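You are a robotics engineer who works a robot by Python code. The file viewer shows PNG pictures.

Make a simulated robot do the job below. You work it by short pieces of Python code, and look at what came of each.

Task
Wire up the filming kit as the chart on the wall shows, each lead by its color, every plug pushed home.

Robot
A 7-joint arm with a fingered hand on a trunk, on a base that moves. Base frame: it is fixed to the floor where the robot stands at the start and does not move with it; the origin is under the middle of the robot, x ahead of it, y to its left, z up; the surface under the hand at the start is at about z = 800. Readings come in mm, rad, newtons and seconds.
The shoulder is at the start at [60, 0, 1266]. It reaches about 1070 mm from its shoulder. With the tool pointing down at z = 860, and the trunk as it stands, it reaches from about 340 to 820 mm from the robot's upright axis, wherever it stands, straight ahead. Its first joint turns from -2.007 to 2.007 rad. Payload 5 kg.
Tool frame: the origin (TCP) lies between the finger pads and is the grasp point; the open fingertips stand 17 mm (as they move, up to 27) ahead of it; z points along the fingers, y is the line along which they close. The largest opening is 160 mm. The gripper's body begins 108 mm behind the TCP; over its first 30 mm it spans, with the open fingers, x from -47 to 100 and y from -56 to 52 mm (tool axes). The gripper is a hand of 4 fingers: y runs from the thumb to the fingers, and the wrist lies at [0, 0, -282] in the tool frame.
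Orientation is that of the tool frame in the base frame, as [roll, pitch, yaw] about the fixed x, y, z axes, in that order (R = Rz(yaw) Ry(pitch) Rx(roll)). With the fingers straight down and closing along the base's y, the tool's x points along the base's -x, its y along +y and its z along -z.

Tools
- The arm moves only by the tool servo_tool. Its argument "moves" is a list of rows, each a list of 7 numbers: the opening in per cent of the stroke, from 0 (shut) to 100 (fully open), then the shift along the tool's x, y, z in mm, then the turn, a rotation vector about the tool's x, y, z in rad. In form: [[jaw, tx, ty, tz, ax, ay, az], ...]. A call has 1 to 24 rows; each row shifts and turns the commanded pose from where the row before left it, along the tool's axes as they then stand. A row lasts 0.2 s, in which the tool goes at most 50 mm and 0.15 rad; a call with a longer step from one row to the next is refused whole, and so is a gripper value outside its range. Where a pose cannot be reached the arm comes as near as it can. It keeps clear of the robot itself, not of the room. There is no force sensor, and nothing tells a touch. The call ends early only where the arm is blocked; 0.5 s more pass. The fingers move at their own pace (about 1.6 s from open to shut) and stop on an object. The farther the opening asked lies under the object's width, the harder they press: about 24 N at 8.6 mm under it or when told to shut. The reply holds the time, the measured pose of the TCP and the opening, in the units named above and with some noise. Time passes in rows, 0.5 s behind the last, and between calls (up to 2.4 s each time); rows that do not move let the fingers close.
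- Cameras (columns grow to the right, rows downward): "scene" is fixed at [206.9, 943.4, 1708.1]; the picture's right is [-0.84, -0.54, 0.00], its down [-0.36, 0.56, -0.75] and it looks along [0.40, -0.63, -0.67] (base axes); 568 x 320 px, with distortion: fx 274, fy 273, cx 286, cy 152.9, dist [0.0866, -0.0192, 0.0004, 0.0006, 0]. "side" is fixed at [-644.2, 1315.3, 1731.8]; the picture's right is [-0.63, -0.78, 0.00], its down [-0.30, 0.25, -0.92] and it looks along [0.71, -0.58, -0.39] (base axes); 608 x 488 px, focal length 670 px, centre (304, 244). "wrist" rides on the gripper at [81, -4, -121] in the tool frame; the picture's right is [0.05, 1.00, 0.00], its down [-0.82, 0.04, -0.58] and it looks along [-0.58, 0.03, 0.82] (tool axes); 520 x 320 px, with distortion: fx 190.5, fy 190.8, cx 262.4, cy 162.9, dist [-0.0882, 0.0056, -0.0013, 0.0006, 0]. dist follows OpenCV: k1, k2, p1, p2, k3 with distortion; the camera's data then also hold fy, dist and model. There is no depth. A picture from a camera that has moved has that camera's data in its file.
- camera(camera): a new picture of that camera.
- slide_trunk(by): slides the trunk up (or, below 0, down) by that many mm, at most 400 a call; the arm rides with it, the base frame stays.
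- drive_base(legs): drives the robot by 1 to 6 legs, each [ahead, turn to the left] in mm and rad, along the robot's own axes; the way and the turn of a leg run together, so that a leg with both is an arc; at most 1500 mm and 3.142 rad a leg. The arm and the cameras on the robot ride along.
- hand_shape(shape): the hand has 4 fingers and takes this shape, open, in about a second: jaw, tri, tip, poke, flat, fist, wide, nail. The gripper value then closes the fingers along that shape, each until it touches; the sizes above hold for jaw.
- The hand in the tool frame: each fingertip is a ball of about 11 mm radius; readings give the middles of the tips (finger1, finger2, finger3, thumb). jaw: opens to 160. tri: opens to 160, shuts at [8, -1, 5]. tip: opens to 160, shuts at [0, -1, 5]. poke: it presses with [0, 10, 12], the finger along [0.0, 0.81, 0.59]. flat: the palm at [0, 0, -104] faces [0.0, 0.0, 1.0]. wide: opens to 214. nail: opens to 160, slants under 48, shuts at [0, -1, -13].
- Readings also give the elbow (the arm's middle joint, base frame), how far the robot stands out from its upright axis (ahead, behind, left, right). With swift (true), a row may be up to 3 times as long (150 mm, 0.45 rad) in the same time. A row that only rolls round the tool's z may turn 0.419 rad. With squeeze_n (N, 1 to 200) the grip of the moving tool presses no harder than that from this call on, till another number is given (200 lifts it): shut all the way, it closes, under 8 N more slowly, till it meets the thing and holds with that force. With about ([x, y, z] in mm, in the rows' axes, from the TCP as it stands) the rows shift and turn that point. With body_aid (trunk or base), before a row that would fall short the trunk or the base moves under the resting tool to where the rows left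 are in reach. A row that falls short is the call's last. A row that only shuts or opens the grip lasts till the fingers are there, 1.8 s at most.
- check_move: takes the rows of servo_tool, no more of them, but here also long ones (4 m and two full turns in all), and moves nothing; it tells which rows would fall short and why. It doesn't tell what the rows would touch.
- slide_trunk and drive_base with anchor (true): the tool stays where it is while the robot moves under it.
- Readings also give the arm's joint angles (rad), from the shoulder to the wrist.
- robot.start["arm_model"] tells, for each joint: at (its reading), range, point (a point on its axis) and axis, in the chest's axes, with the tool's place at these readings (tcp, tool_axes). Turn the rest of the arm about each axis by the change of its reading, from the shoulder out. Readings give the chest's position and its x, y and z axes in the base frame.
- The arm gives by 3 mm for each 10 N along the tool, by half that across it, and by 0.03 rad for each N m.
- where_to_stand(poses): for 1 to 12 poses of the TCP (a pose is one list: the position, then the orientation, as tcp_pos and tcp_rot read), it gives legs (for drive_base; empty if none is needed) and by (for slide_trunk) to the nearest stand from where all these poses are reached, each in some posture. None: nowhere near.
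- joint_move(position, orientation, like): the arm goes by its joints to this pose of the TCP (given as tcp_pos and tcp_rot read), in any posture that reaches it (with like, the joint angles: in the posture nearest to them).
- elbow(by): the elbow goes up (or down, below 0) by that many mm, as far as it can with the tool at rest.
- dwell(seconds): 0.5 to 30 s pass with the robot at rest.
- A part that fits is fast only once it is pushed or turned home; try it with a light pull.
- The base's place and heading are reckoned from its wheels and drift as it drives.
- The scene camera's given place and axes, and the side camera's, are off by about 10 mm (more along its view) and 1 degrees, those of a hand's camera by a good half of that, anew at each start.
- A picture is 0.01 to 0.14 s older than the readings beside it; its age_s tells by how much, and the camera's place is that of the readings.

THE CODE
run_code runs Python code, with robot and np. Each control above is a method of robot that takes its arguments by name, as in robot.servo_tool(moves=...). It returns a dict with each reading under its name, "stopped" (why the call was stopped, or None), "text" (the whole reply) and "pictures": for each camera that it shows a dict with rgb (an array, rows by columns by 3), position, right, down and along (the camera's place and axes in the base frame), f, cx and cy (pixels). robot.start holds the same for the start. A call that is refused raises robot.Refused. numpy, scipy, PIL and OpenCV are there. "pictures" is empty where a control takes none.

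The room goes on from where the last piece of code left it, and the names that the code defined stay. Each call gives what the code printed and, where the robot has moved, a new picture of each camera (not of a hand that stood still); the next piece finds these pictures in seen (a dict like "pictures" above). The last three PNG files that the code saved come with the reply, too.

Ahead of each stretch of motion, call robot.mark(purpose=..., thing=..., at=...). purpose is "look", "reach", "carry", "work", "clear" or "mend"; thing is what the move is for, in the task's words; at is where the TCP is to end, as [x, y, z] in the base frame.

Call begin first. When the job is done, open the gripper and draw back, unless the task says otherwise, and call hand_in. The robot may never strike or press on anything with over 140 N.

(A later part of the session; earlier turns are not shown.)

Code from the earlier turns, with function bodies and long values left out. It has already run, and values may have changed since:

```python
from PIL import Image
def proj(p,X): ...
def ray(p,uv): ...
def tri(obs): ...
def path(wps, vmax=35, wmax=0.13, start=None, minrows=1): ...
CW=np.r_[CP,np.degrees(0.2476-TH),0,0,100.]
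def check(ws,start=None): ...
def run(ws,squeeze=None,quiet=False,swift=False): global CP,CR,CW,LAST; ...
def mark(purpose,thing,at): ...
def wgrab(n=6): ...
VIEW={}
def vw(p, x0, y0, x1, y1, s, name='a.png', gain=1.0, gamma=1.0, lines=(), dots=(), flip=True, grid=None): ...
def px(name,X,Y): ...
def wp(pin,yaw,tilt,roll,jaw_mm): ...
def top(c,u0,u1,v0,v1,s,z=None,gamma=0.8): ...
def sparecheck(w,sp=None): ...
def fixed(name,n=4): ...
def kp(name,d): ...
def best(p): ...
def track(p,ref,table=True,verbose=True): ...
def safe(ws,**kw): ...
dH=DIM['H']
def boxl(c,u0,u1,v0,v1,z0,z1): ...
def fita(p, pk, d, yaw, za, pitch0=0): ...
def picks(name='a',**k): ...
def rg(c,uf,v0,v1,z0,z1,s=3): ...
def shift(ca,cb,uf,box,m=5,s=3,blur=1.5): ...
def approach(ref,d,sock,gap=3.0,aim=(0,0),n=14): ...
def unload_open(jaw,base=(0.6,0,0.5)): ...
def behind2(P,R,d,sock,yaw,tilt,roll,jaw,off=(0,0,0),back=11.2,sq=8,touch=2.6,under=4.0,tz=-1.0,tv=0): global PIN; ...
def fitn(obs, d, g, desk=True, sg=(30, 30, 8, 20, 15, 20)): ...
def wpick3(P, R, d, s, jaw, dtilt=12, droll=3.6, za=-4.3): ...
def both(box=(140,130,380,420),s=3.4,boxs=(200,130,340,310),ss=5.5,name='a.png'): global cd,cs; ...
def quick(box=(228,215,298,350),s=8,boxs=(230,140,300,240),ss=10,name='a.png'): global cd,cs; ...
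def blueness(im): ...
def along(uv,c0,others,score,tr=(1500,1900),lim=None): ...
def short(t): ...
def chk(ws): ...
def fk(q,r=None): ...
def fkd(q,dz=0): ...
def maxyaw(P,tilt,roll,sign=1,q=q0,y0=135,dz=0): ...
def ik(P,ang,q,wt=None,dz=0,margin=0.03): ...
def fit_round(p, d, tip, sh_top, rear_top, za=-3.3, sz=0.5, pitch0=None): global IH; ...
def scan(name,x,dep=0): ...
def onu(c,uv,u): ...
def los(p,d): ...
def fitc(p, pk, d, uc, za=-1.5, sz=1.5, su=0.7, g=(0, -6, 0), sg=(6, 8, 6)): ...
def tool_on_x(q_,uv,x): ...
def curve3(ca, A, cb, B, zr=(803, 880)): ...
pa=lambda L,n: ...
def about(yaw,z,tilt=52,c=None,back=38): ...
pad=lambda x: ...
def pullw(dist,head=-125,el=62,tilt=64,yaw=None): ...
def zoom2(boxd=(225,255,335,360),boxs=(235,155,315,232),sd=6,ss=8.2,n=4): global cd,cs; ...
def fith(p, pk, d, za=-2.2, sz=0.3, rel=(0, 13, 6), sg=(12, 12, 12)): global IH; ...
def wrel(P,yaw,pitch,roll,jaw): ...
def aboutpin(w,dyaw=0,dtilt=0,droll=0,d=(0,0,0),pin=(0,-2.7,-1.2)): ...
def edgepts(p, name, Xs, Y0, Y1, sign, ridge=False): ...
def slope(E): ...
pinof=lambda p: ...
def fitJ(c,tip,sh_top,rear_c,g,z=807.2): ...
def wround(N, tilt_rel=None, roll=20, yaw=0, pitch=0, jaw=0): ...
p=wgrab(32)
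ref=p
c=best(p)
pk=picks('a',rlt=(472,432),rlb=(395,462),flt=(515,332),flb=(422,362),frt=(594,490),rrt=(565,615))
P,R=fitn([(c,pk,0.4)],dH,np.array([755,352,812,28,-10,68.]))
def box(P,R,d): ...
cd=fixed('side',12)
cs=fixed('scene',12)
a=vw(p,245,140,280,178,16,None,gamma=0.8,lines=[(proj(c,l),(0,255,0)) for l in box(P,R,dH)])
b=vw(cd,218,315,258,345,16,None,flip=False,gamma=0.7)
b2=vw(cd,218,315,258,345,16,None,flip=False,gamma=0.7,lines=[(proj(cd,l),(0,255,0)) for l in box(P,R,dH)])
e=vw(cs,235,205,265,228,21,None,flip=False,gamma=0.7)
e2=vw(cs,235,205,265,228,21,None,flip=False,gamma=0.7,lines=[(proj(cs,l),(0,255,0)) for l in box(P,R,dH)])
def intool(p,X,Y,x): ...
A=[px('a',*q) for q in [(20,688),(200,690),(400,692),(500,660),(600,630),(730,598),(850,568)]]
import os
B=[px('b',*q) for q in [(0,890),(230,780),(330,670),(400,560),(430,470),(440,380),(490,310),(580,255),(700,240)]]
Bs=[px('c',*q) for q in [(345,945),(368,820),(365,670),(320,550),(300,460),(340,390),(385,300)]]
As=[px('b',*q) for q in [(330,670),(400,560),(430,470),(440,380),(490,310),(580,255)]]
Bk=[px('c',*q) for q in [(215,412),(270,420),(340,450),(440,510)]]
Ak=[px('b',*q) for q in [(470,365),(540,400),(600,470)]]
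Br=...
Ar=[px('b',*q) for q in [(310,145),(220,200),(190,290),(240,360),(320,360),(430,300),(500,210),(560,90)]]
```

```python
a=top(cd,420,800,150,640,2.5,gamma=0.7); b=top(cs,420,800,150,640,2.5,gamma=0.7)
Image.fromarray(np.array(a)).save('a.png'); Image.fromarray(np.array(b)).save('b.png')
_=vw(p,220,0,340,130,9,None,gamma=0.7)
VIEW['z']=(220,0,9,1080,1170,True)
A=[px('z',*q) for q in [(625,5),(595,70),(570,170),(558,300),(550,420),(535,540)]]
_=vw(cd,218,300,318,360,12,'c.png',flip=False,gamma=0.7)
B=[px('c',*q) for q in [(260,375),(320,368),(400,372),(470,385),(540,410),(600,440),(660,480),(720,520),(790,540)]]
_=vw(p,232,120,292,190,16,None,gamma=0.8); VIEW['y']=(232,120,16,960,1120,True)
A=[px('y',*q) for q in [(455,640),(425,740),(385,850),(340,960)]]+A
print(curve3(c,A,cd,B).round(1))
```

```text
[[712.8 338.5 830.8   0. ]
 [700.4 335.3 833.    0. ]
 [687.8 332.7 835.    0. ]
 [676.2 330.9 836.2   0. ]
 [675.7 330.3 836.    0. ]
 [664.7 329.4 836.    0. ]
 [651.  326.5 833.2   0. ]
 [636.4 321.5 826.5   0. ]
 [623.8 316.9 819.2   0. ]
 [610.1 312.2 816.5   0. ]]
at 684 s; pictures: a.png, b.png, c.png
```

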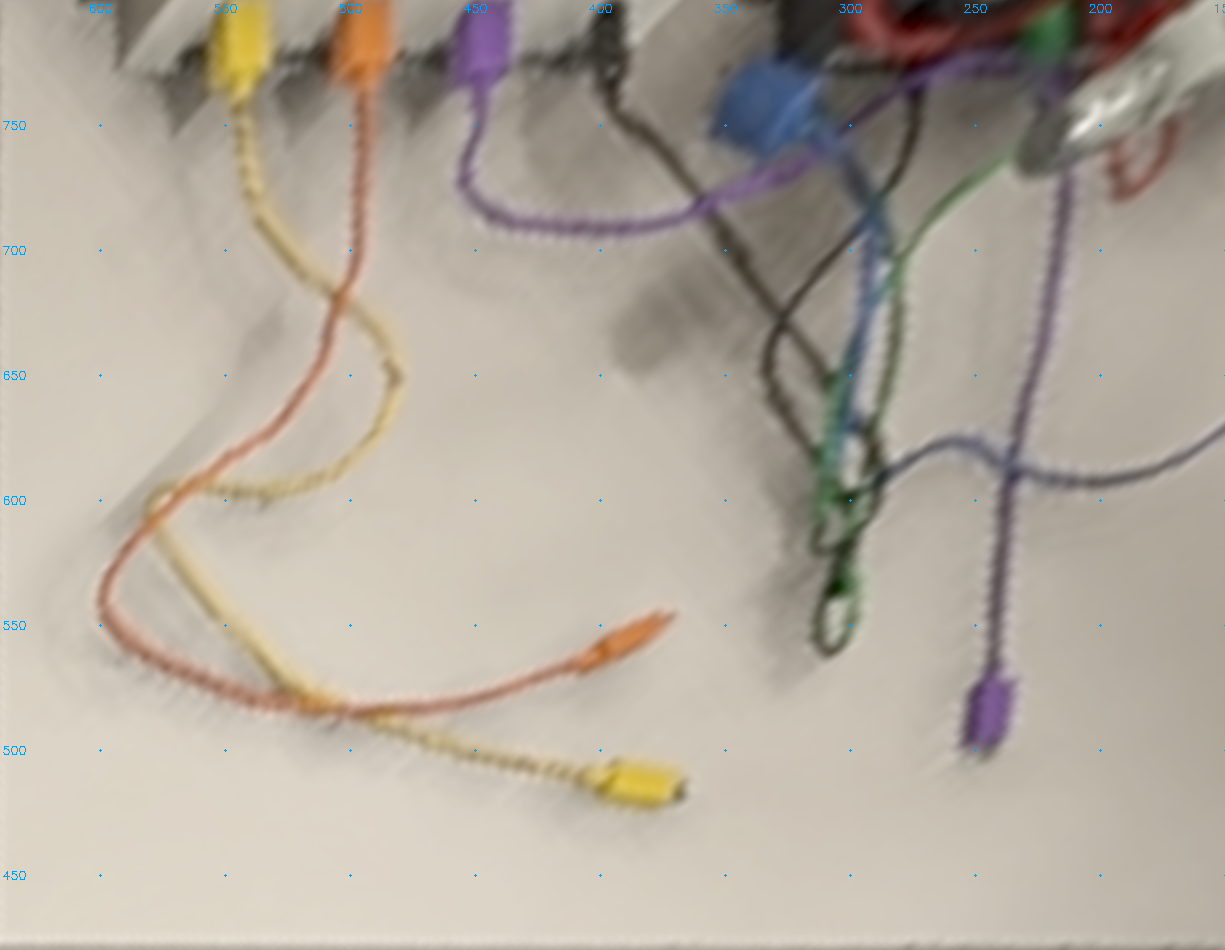

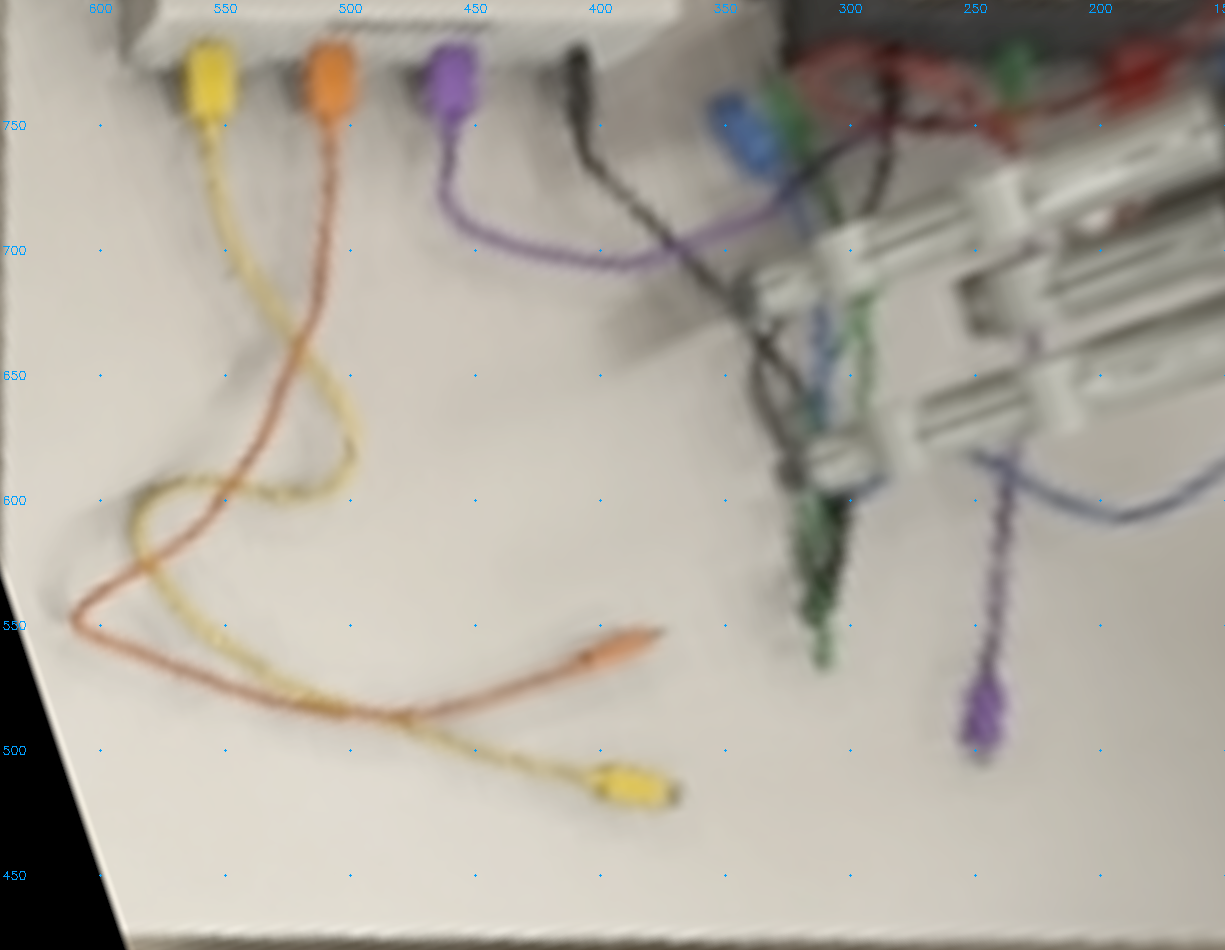

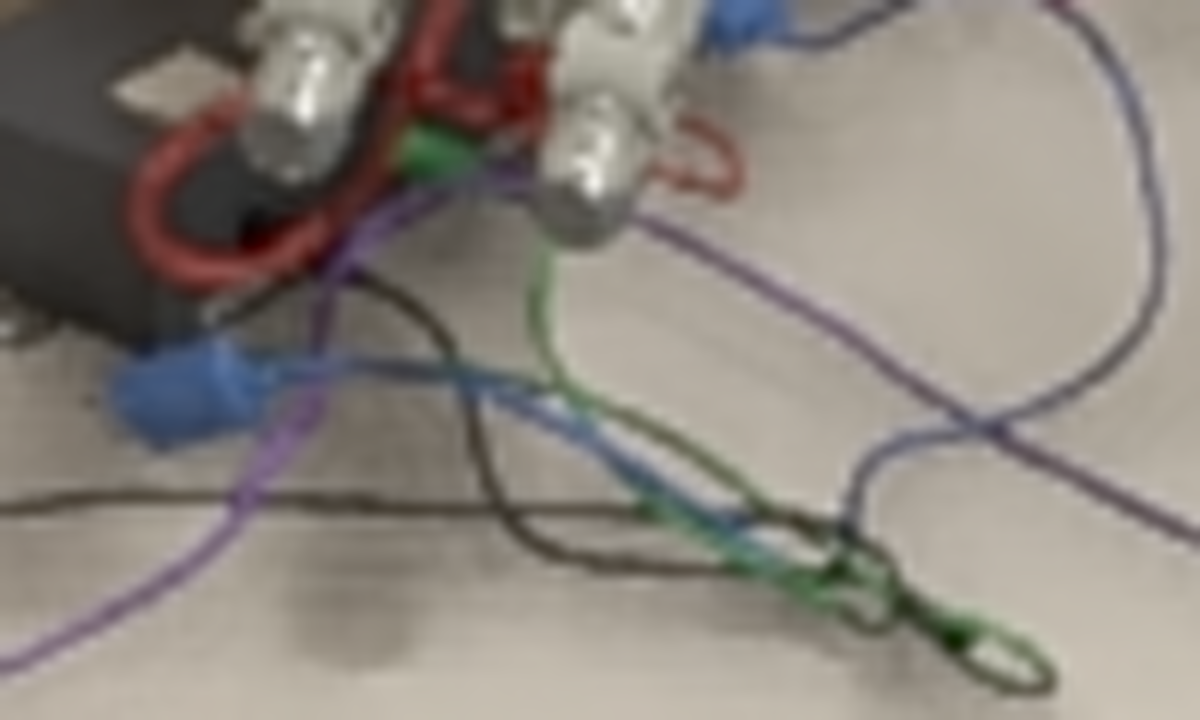

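```python
PIN=np.array([0,-1.3,-6.])
w0=wp([707,337.3,832],15,6,2,18); wa=wp([697,334,868],16,6,3,19)
ws=path([wa,w0],vmax=28); print(short(check(ws)),len(ws),sparecheck(w0))
mark('reach','blue lead',w0); r=safe(ws)
p=wgrab(10); track(p,ref)
_=vw(p,200,90,320,220,8,'a.png',gamma=0.8)
quick((218,290,298,360),9,(235,175,295,240),10,'b.png')
```

```text
ok 6 [array([702.9, 464.8, 848.5]), array([645.1, 450.6, 842.2])]
t 686.1 cmd [707.2 338.9 826.1  15.    6.    2.   11.2] err [1.  0.4 0.8] [ 0.1   0.18 -0.02] w 17.6 q [ 0.59  1.47  1.11  1.72 -1.92  1.18 -1.01] tips [-0.2, 18.9, -12.6] [-0.3, -21.8, -13.8]
track [ 0.66 -0.07 -0.34] [ 0.23  0.17 -0.05] sd [0.27 0.25 0.25] n 6 1 res 0.14
at 686 s; pictures: scene, wrist, side, a.png, b.png
```

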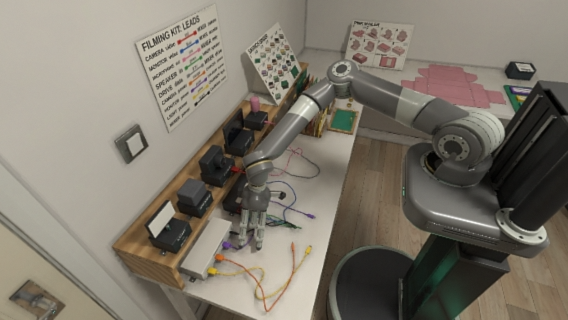

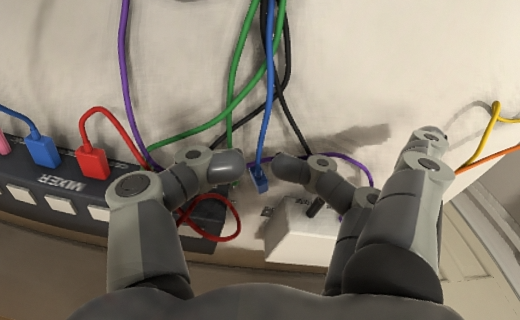

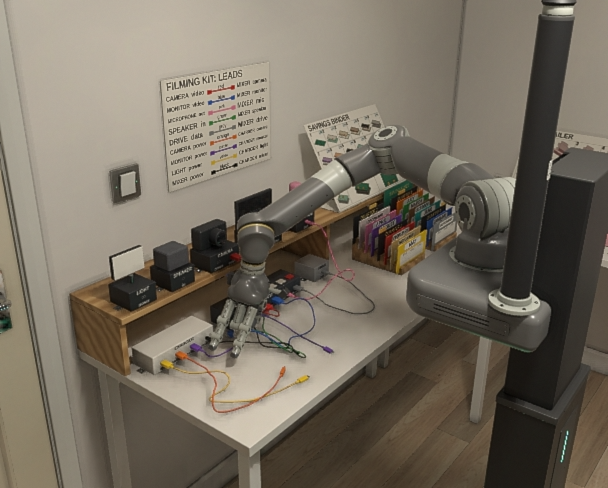

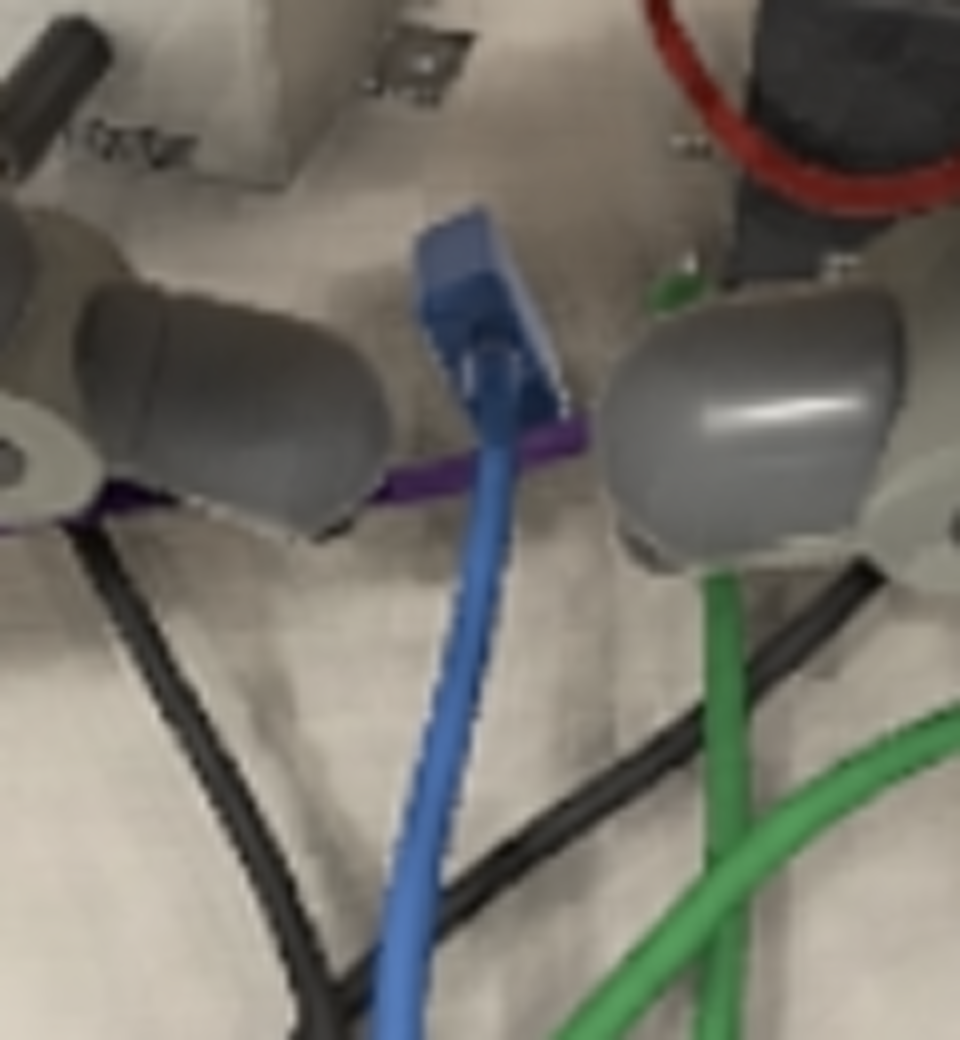

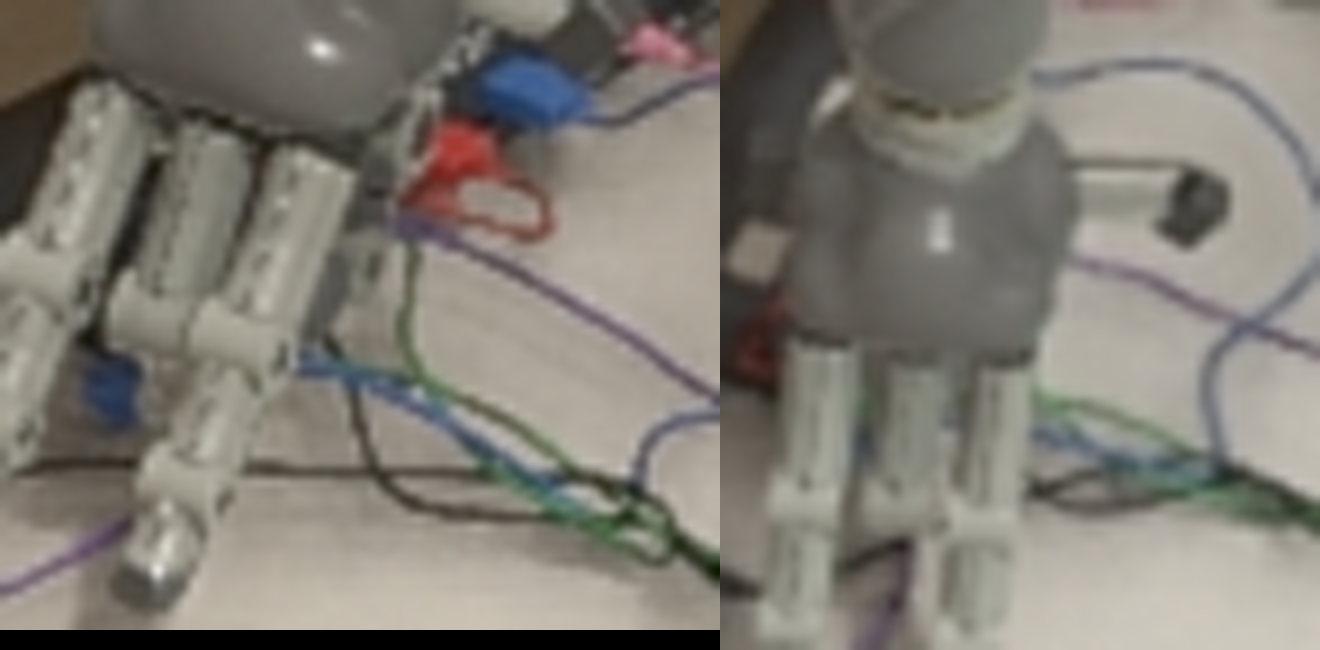

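```python
c1=best(p); pk1=picks('a',rlt=(492,270),rlb=(420,300),flt=(484,205),flb=(413,237),rrt=(560,418))
P,R=fitn([(c,pk,0.5),(c1,pk1,0.3)],dH,np.array([752,352,812,20,-26,66.]))
print('boot end',(P-R[:,0]*36).round(1))
A=[px('a',*q) for q in [(497,450),(488,520),(472,620),(445,730),(415,850)]]
Bp=[px('y',*q) for q in [(490,560),(455,640),(425,740),(385,850),(340,960),(290,1080)]]
print(curve3(c1,A,cd,B).round(1)); print(p['TP'], proj(c1,p['TP']+p['TR']@[0,-1.3,-6]), px('a',497,450),px('a',488,520))
```

```text
shoulder [752.9 353.5 812.3] ang [ 20.8 -26.2  68.3] rear [728.5 344.2 825.1] cost 8.0
boot end [722.7 342.  828.1]
[[711.3 338.  830.8   0. ]
 [700.5 335.5 833.2   0. ]
 [687.8 332.9 835.2   0. ]
 [675.7 331.3 836.8   0. ]
 [664.9 330.1 836.5   0. ]]
[707.871 338.853 825.739] [257.752 160.391] [257.312 163.188] [258.438 154.438]
at 686 s; pictures: none, as the robot has not moved
```

```python
w1=CW.copy(); w1[6]=0
W=[wp([706,340,850],18,6,4,0),wp([692,362,878],30,6,6,0),wp([668,398,872],50,6,7,0),wp([650,417,842],62,6,8,0)]
ws=path(W,start=w1,vmax=22); print(short(check(ws)),len(ws))
run([w1],squeeze=10,quiet=True); mark('carry','blue lead',W[-1]); r=safe(ws)
p=wgrab(8); c1=best(p)
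_=vw(p,160,20,360,240,5,'a.png',gamma=0.8)
quick((218,290,318,380),8,(235,175,305,250),9,'b.png')
```

```text
ok 9
t 689.8 cmd [648.4 418.5 836.3  62.    6.    8.    0. ] err [ 1.8 -1.5  2.8] [-0.    0.08 -0.16] w 0.2 q [ 0.51  1.48  1.14  1.72 -1.72  1.19 -1.84] tips [0.1, 6.9, -10.3] [-1.1, -11.8, -13.1]
at 690 s; pictures: scene, wrist, side, a.png, b.png
```

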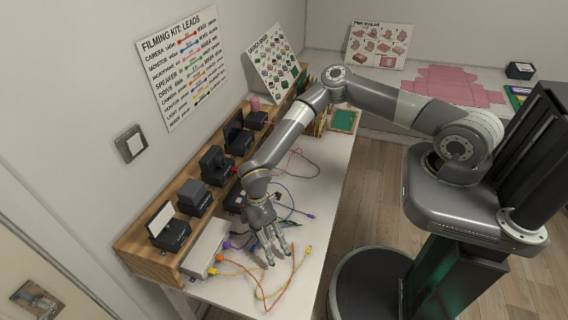

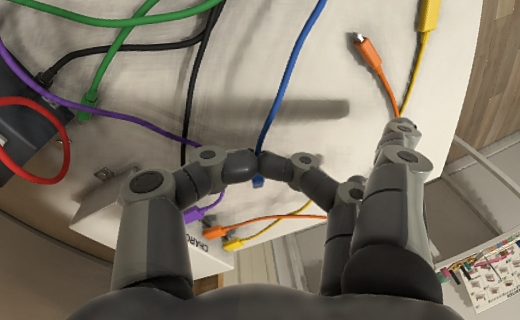

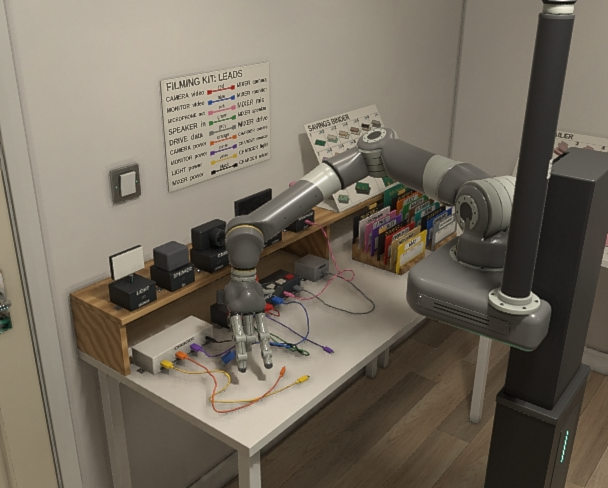

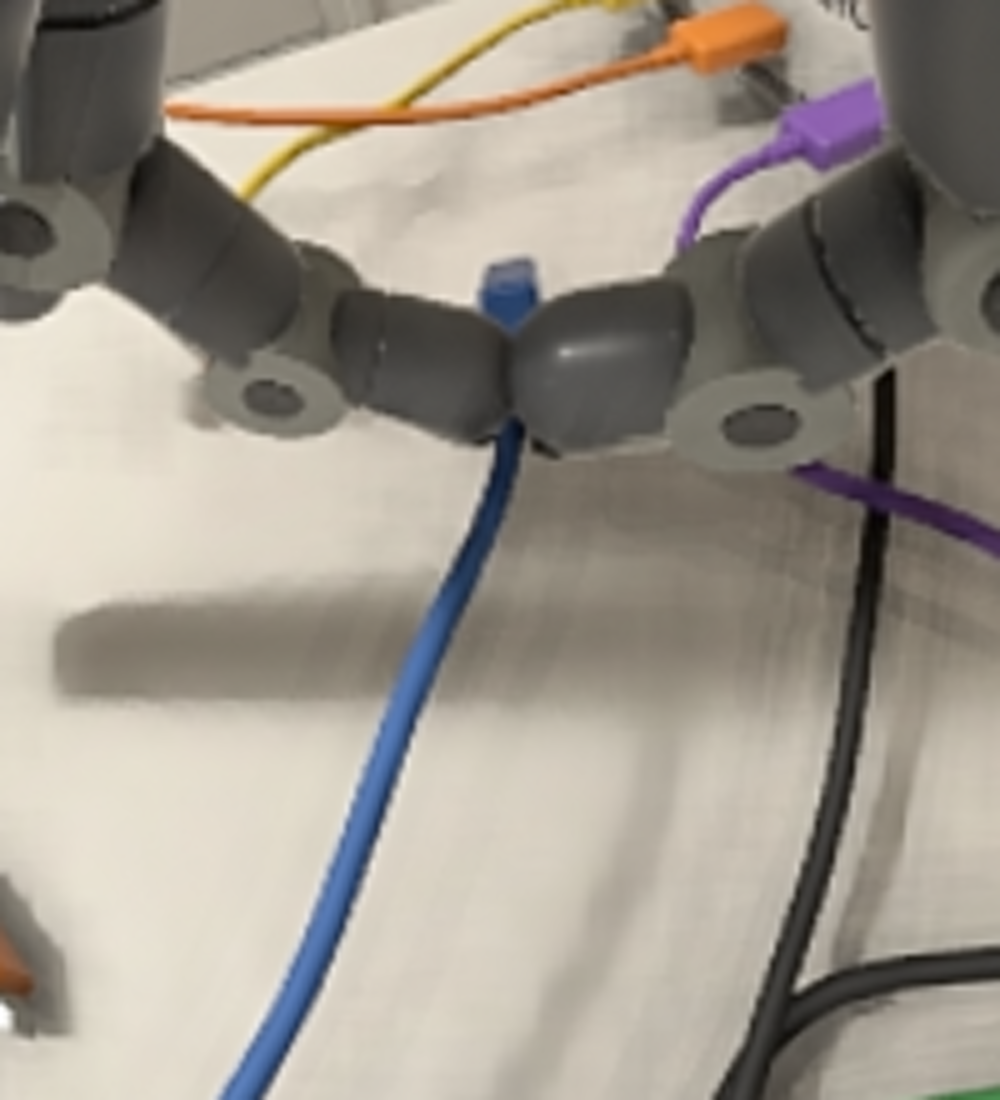

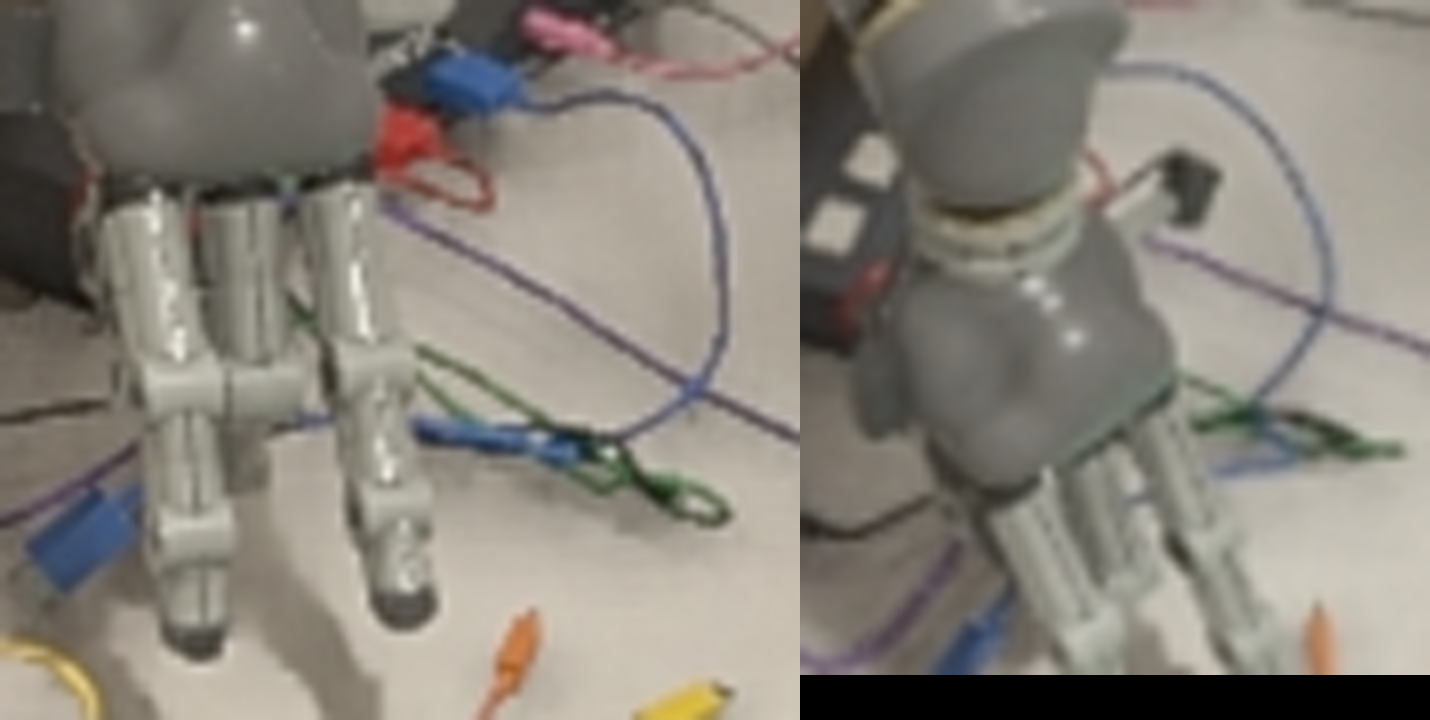

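```python
W=[wp([646,418,822],64,6,7,0),wp([632,421,813],70,6,6.5,0),wp([620,422,811.5],74,6,6.5,0)]
ws=path(W,vmax=12); print(short(check(ws)),len(ws),sparecheck(W[-1]))
mark('carry','blue lead',W[-1]); r=safe(ws,quiet=True)
w1=CW.copy(); w1[6]=20/1.6; w2=w1+[0,-2,45,0,0,0,0]
w3=np.array([625,300,905,30,6,6,20/1.6])
mark('clear','blue lead',w3); r=safe([w1]+path([w2,w3],start=w1),squeeze=200)
p=wgrab(12); c1=best(p)
_=vw(p,0,0,520,320,3,'a.png')
quick((218,290,338,390),7,(235,160,325,250),8,'b.png')
```

```text
ok 6 [array([535.9, 478.2, 814.9]), array([510.3, 424.5, 814.3])]
t 694.7 cmd [625.  300.  905.   30.    6.    6.   12.5] err [ 1.1 -1.   2. ] [-0.15 -0.27  0.2 ] w 20.2 q [ 0.86  1.33  1.21  2.04 -1.8   1.17 -1.28] tips [-0.1, 20.9, -11.8] [0.1, -22.3, -14.2]
at 695 s; pictures: scene, wrist, side, a.png, b.png
```

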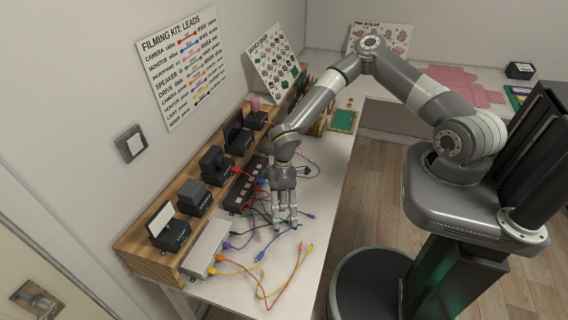

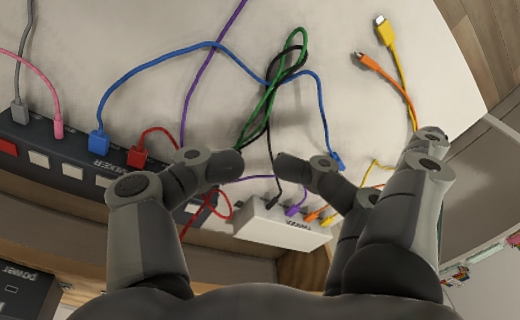

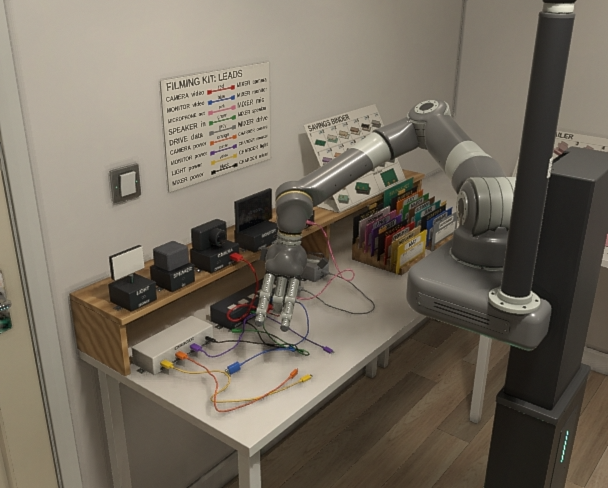

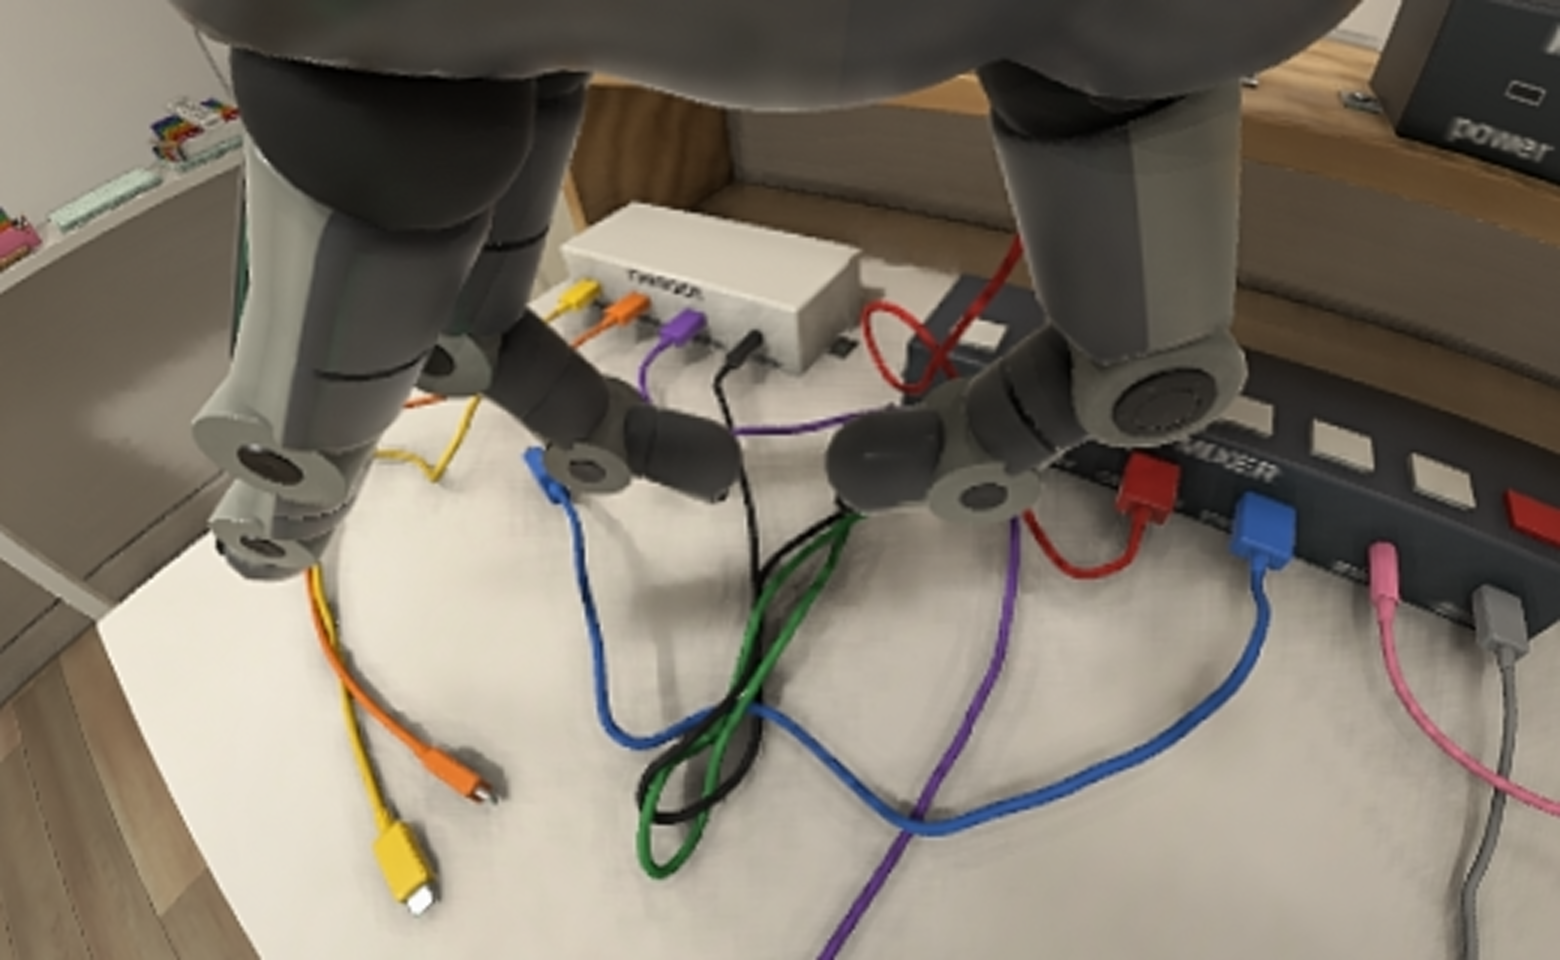

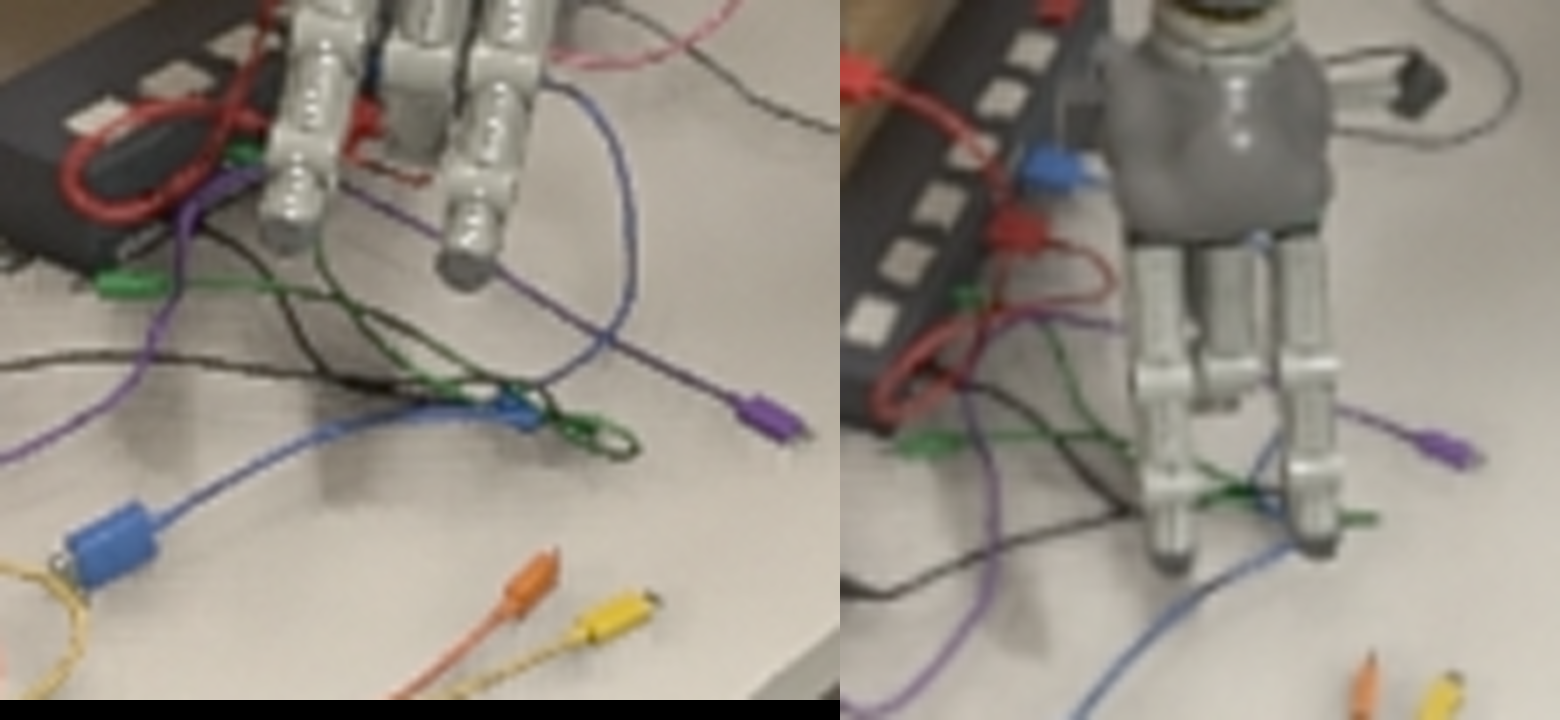

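```python
ref=p
_=vw(p,60,0,280,170,6,'a.png',gamma=0.8)
cd=fixed('side',8); _=vw(cd,255,285,340,360,14,'b.png',flip=False,gamma=0.7)
```

```text
at 695 s; pictures: a.png, b.png
```

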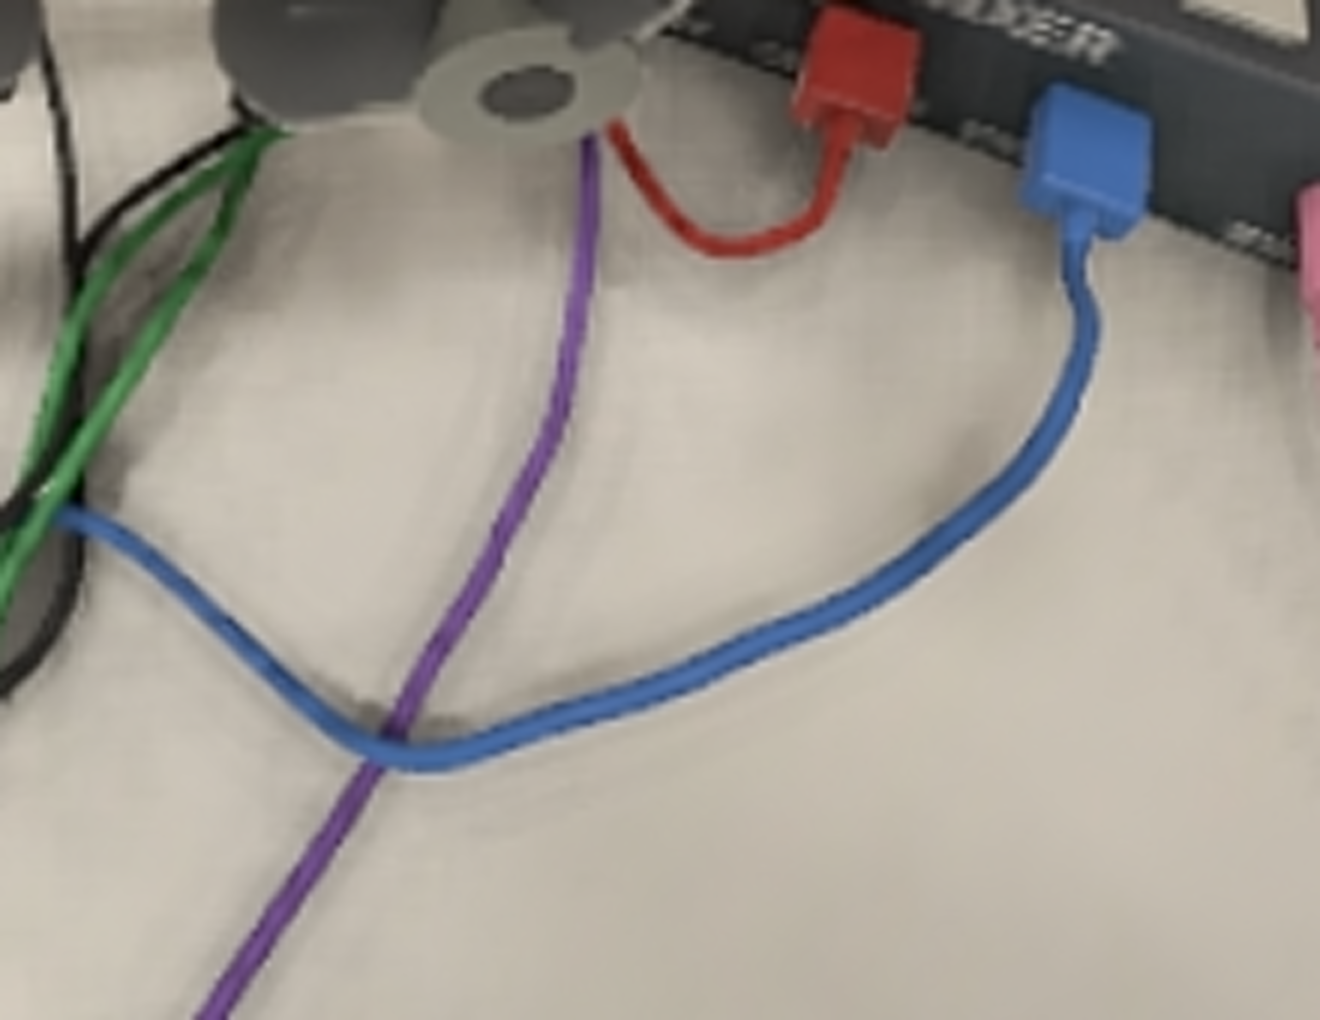

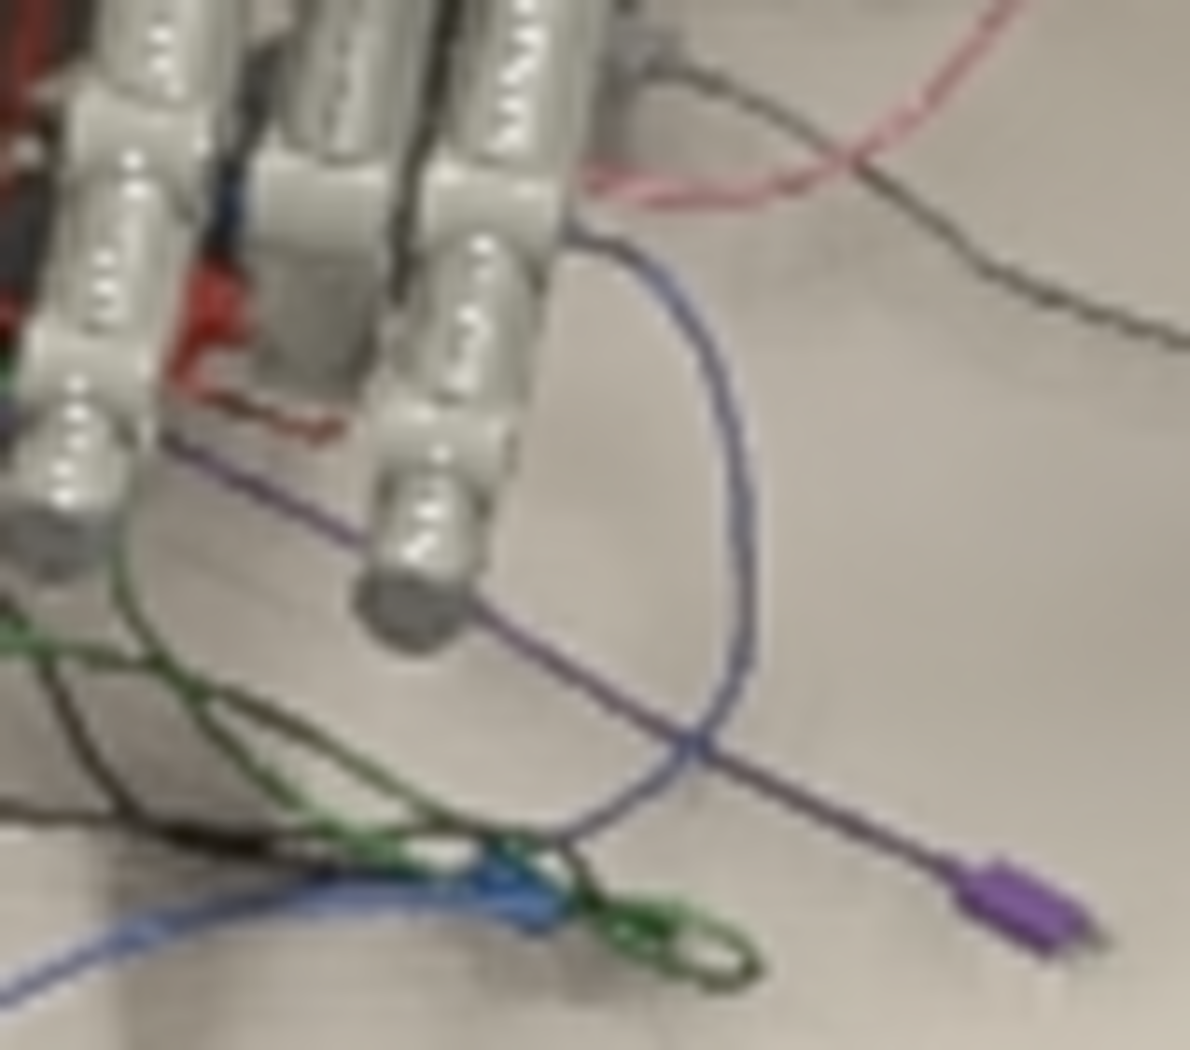

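```python
A=[px('a',*q) for q in [(590,160),(580,300),(560,410),(510,520),(455,625),(400,720),(340,820),(280,910),(215,1010)]]
B=[px('b',*q) for q in [(60,400),(170,447),(260,492),(355,540),(480,612),(590,685),(690,742),(830,815),(950,878)]]
print(curve3(c1,A,cd,B).round(1))
A=[px('a',*q) for q in [(1085,320),(1040,445),(950,530),(850,605),(700,668),(560,720),(430,762),(330,715),(220,620),(100,525)]]
B=[px('b',*q) for q in [(500,235),(570,235),(640,260),(700,340),(735,450),(745,560),(740,660),(700,745),(640,800),(560,845),(500,870)]]
print(curve3(c1,A,cd,B).round(1))
```

```text
[[708.5 243.5 826.    0. ]
 [681.9 234.5 816.8   0. ]
 [661.5 229.8 809.8   0. ]
 [638.4 230.1 805.5   0.1]
 [616.8 231.3 803.    0.1]
 [597.5 233.  803.    0.4]
 [578.5 234.7 803.    0.5]
 [562.1 236.8 803.    0.4]
 [544.9 238.6 803.    0.5]]
[[706.2 155.3 840.5   0. ]
 [668.9 165.1 853.    0.1]
 [648.9 175.2 852.5   0. ]
 [633.6 184.3 847.5   0. ]
 [615.6 200.2 844.8   0. ]
 [602.9 213.3 832.5   0. ]
 [590.6 226.8 820.    0.9]
 [590.8 243.4 809.    0. ]
 [595.7 267.6 803.    0.3]
 [597.9 295.  806.    0.7]]
at 695 s; pictures: none, as the robot has not moved
```

```python
PIN=np.array([0,-1.3,-6.])
w0=wp([671,232,813],13,10,6,18); wa=wp([660,240,852],16,9,6,19)
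ws=path([wa,w0],vmax=28); print(short(check(ws)),len(ws),sparecheck(w0))
mark('reach','purple lead',w0); r=safe(ws)
p=wgrab(8); c1=best(p)
_=vw(p,130,0,390,220,5,'a.png',gamma=0.8)
quick((218,270,338,380),7,(235,160,325,250),8,'b.png')
```

```text
ok 6 [array([670.6, 358.5, 840.6]), array([613.5, 344.7, 826.6])]
t 696.4 cmd [671.6 234.1 807.3  13.   10.    6.   11.3] err [-0.3 -0.6  1. ] [-0.05  0.02 -0.17] w 18.5 q [ 0.92  1.51  1.07  1.9  -2.03  1.03 -1.01] tips [-0.2, 18.5, -12.8] [1.5, -22.6, -13.9]
at 696 s; pictures: scene, wrist, side, a.png, b.png
```

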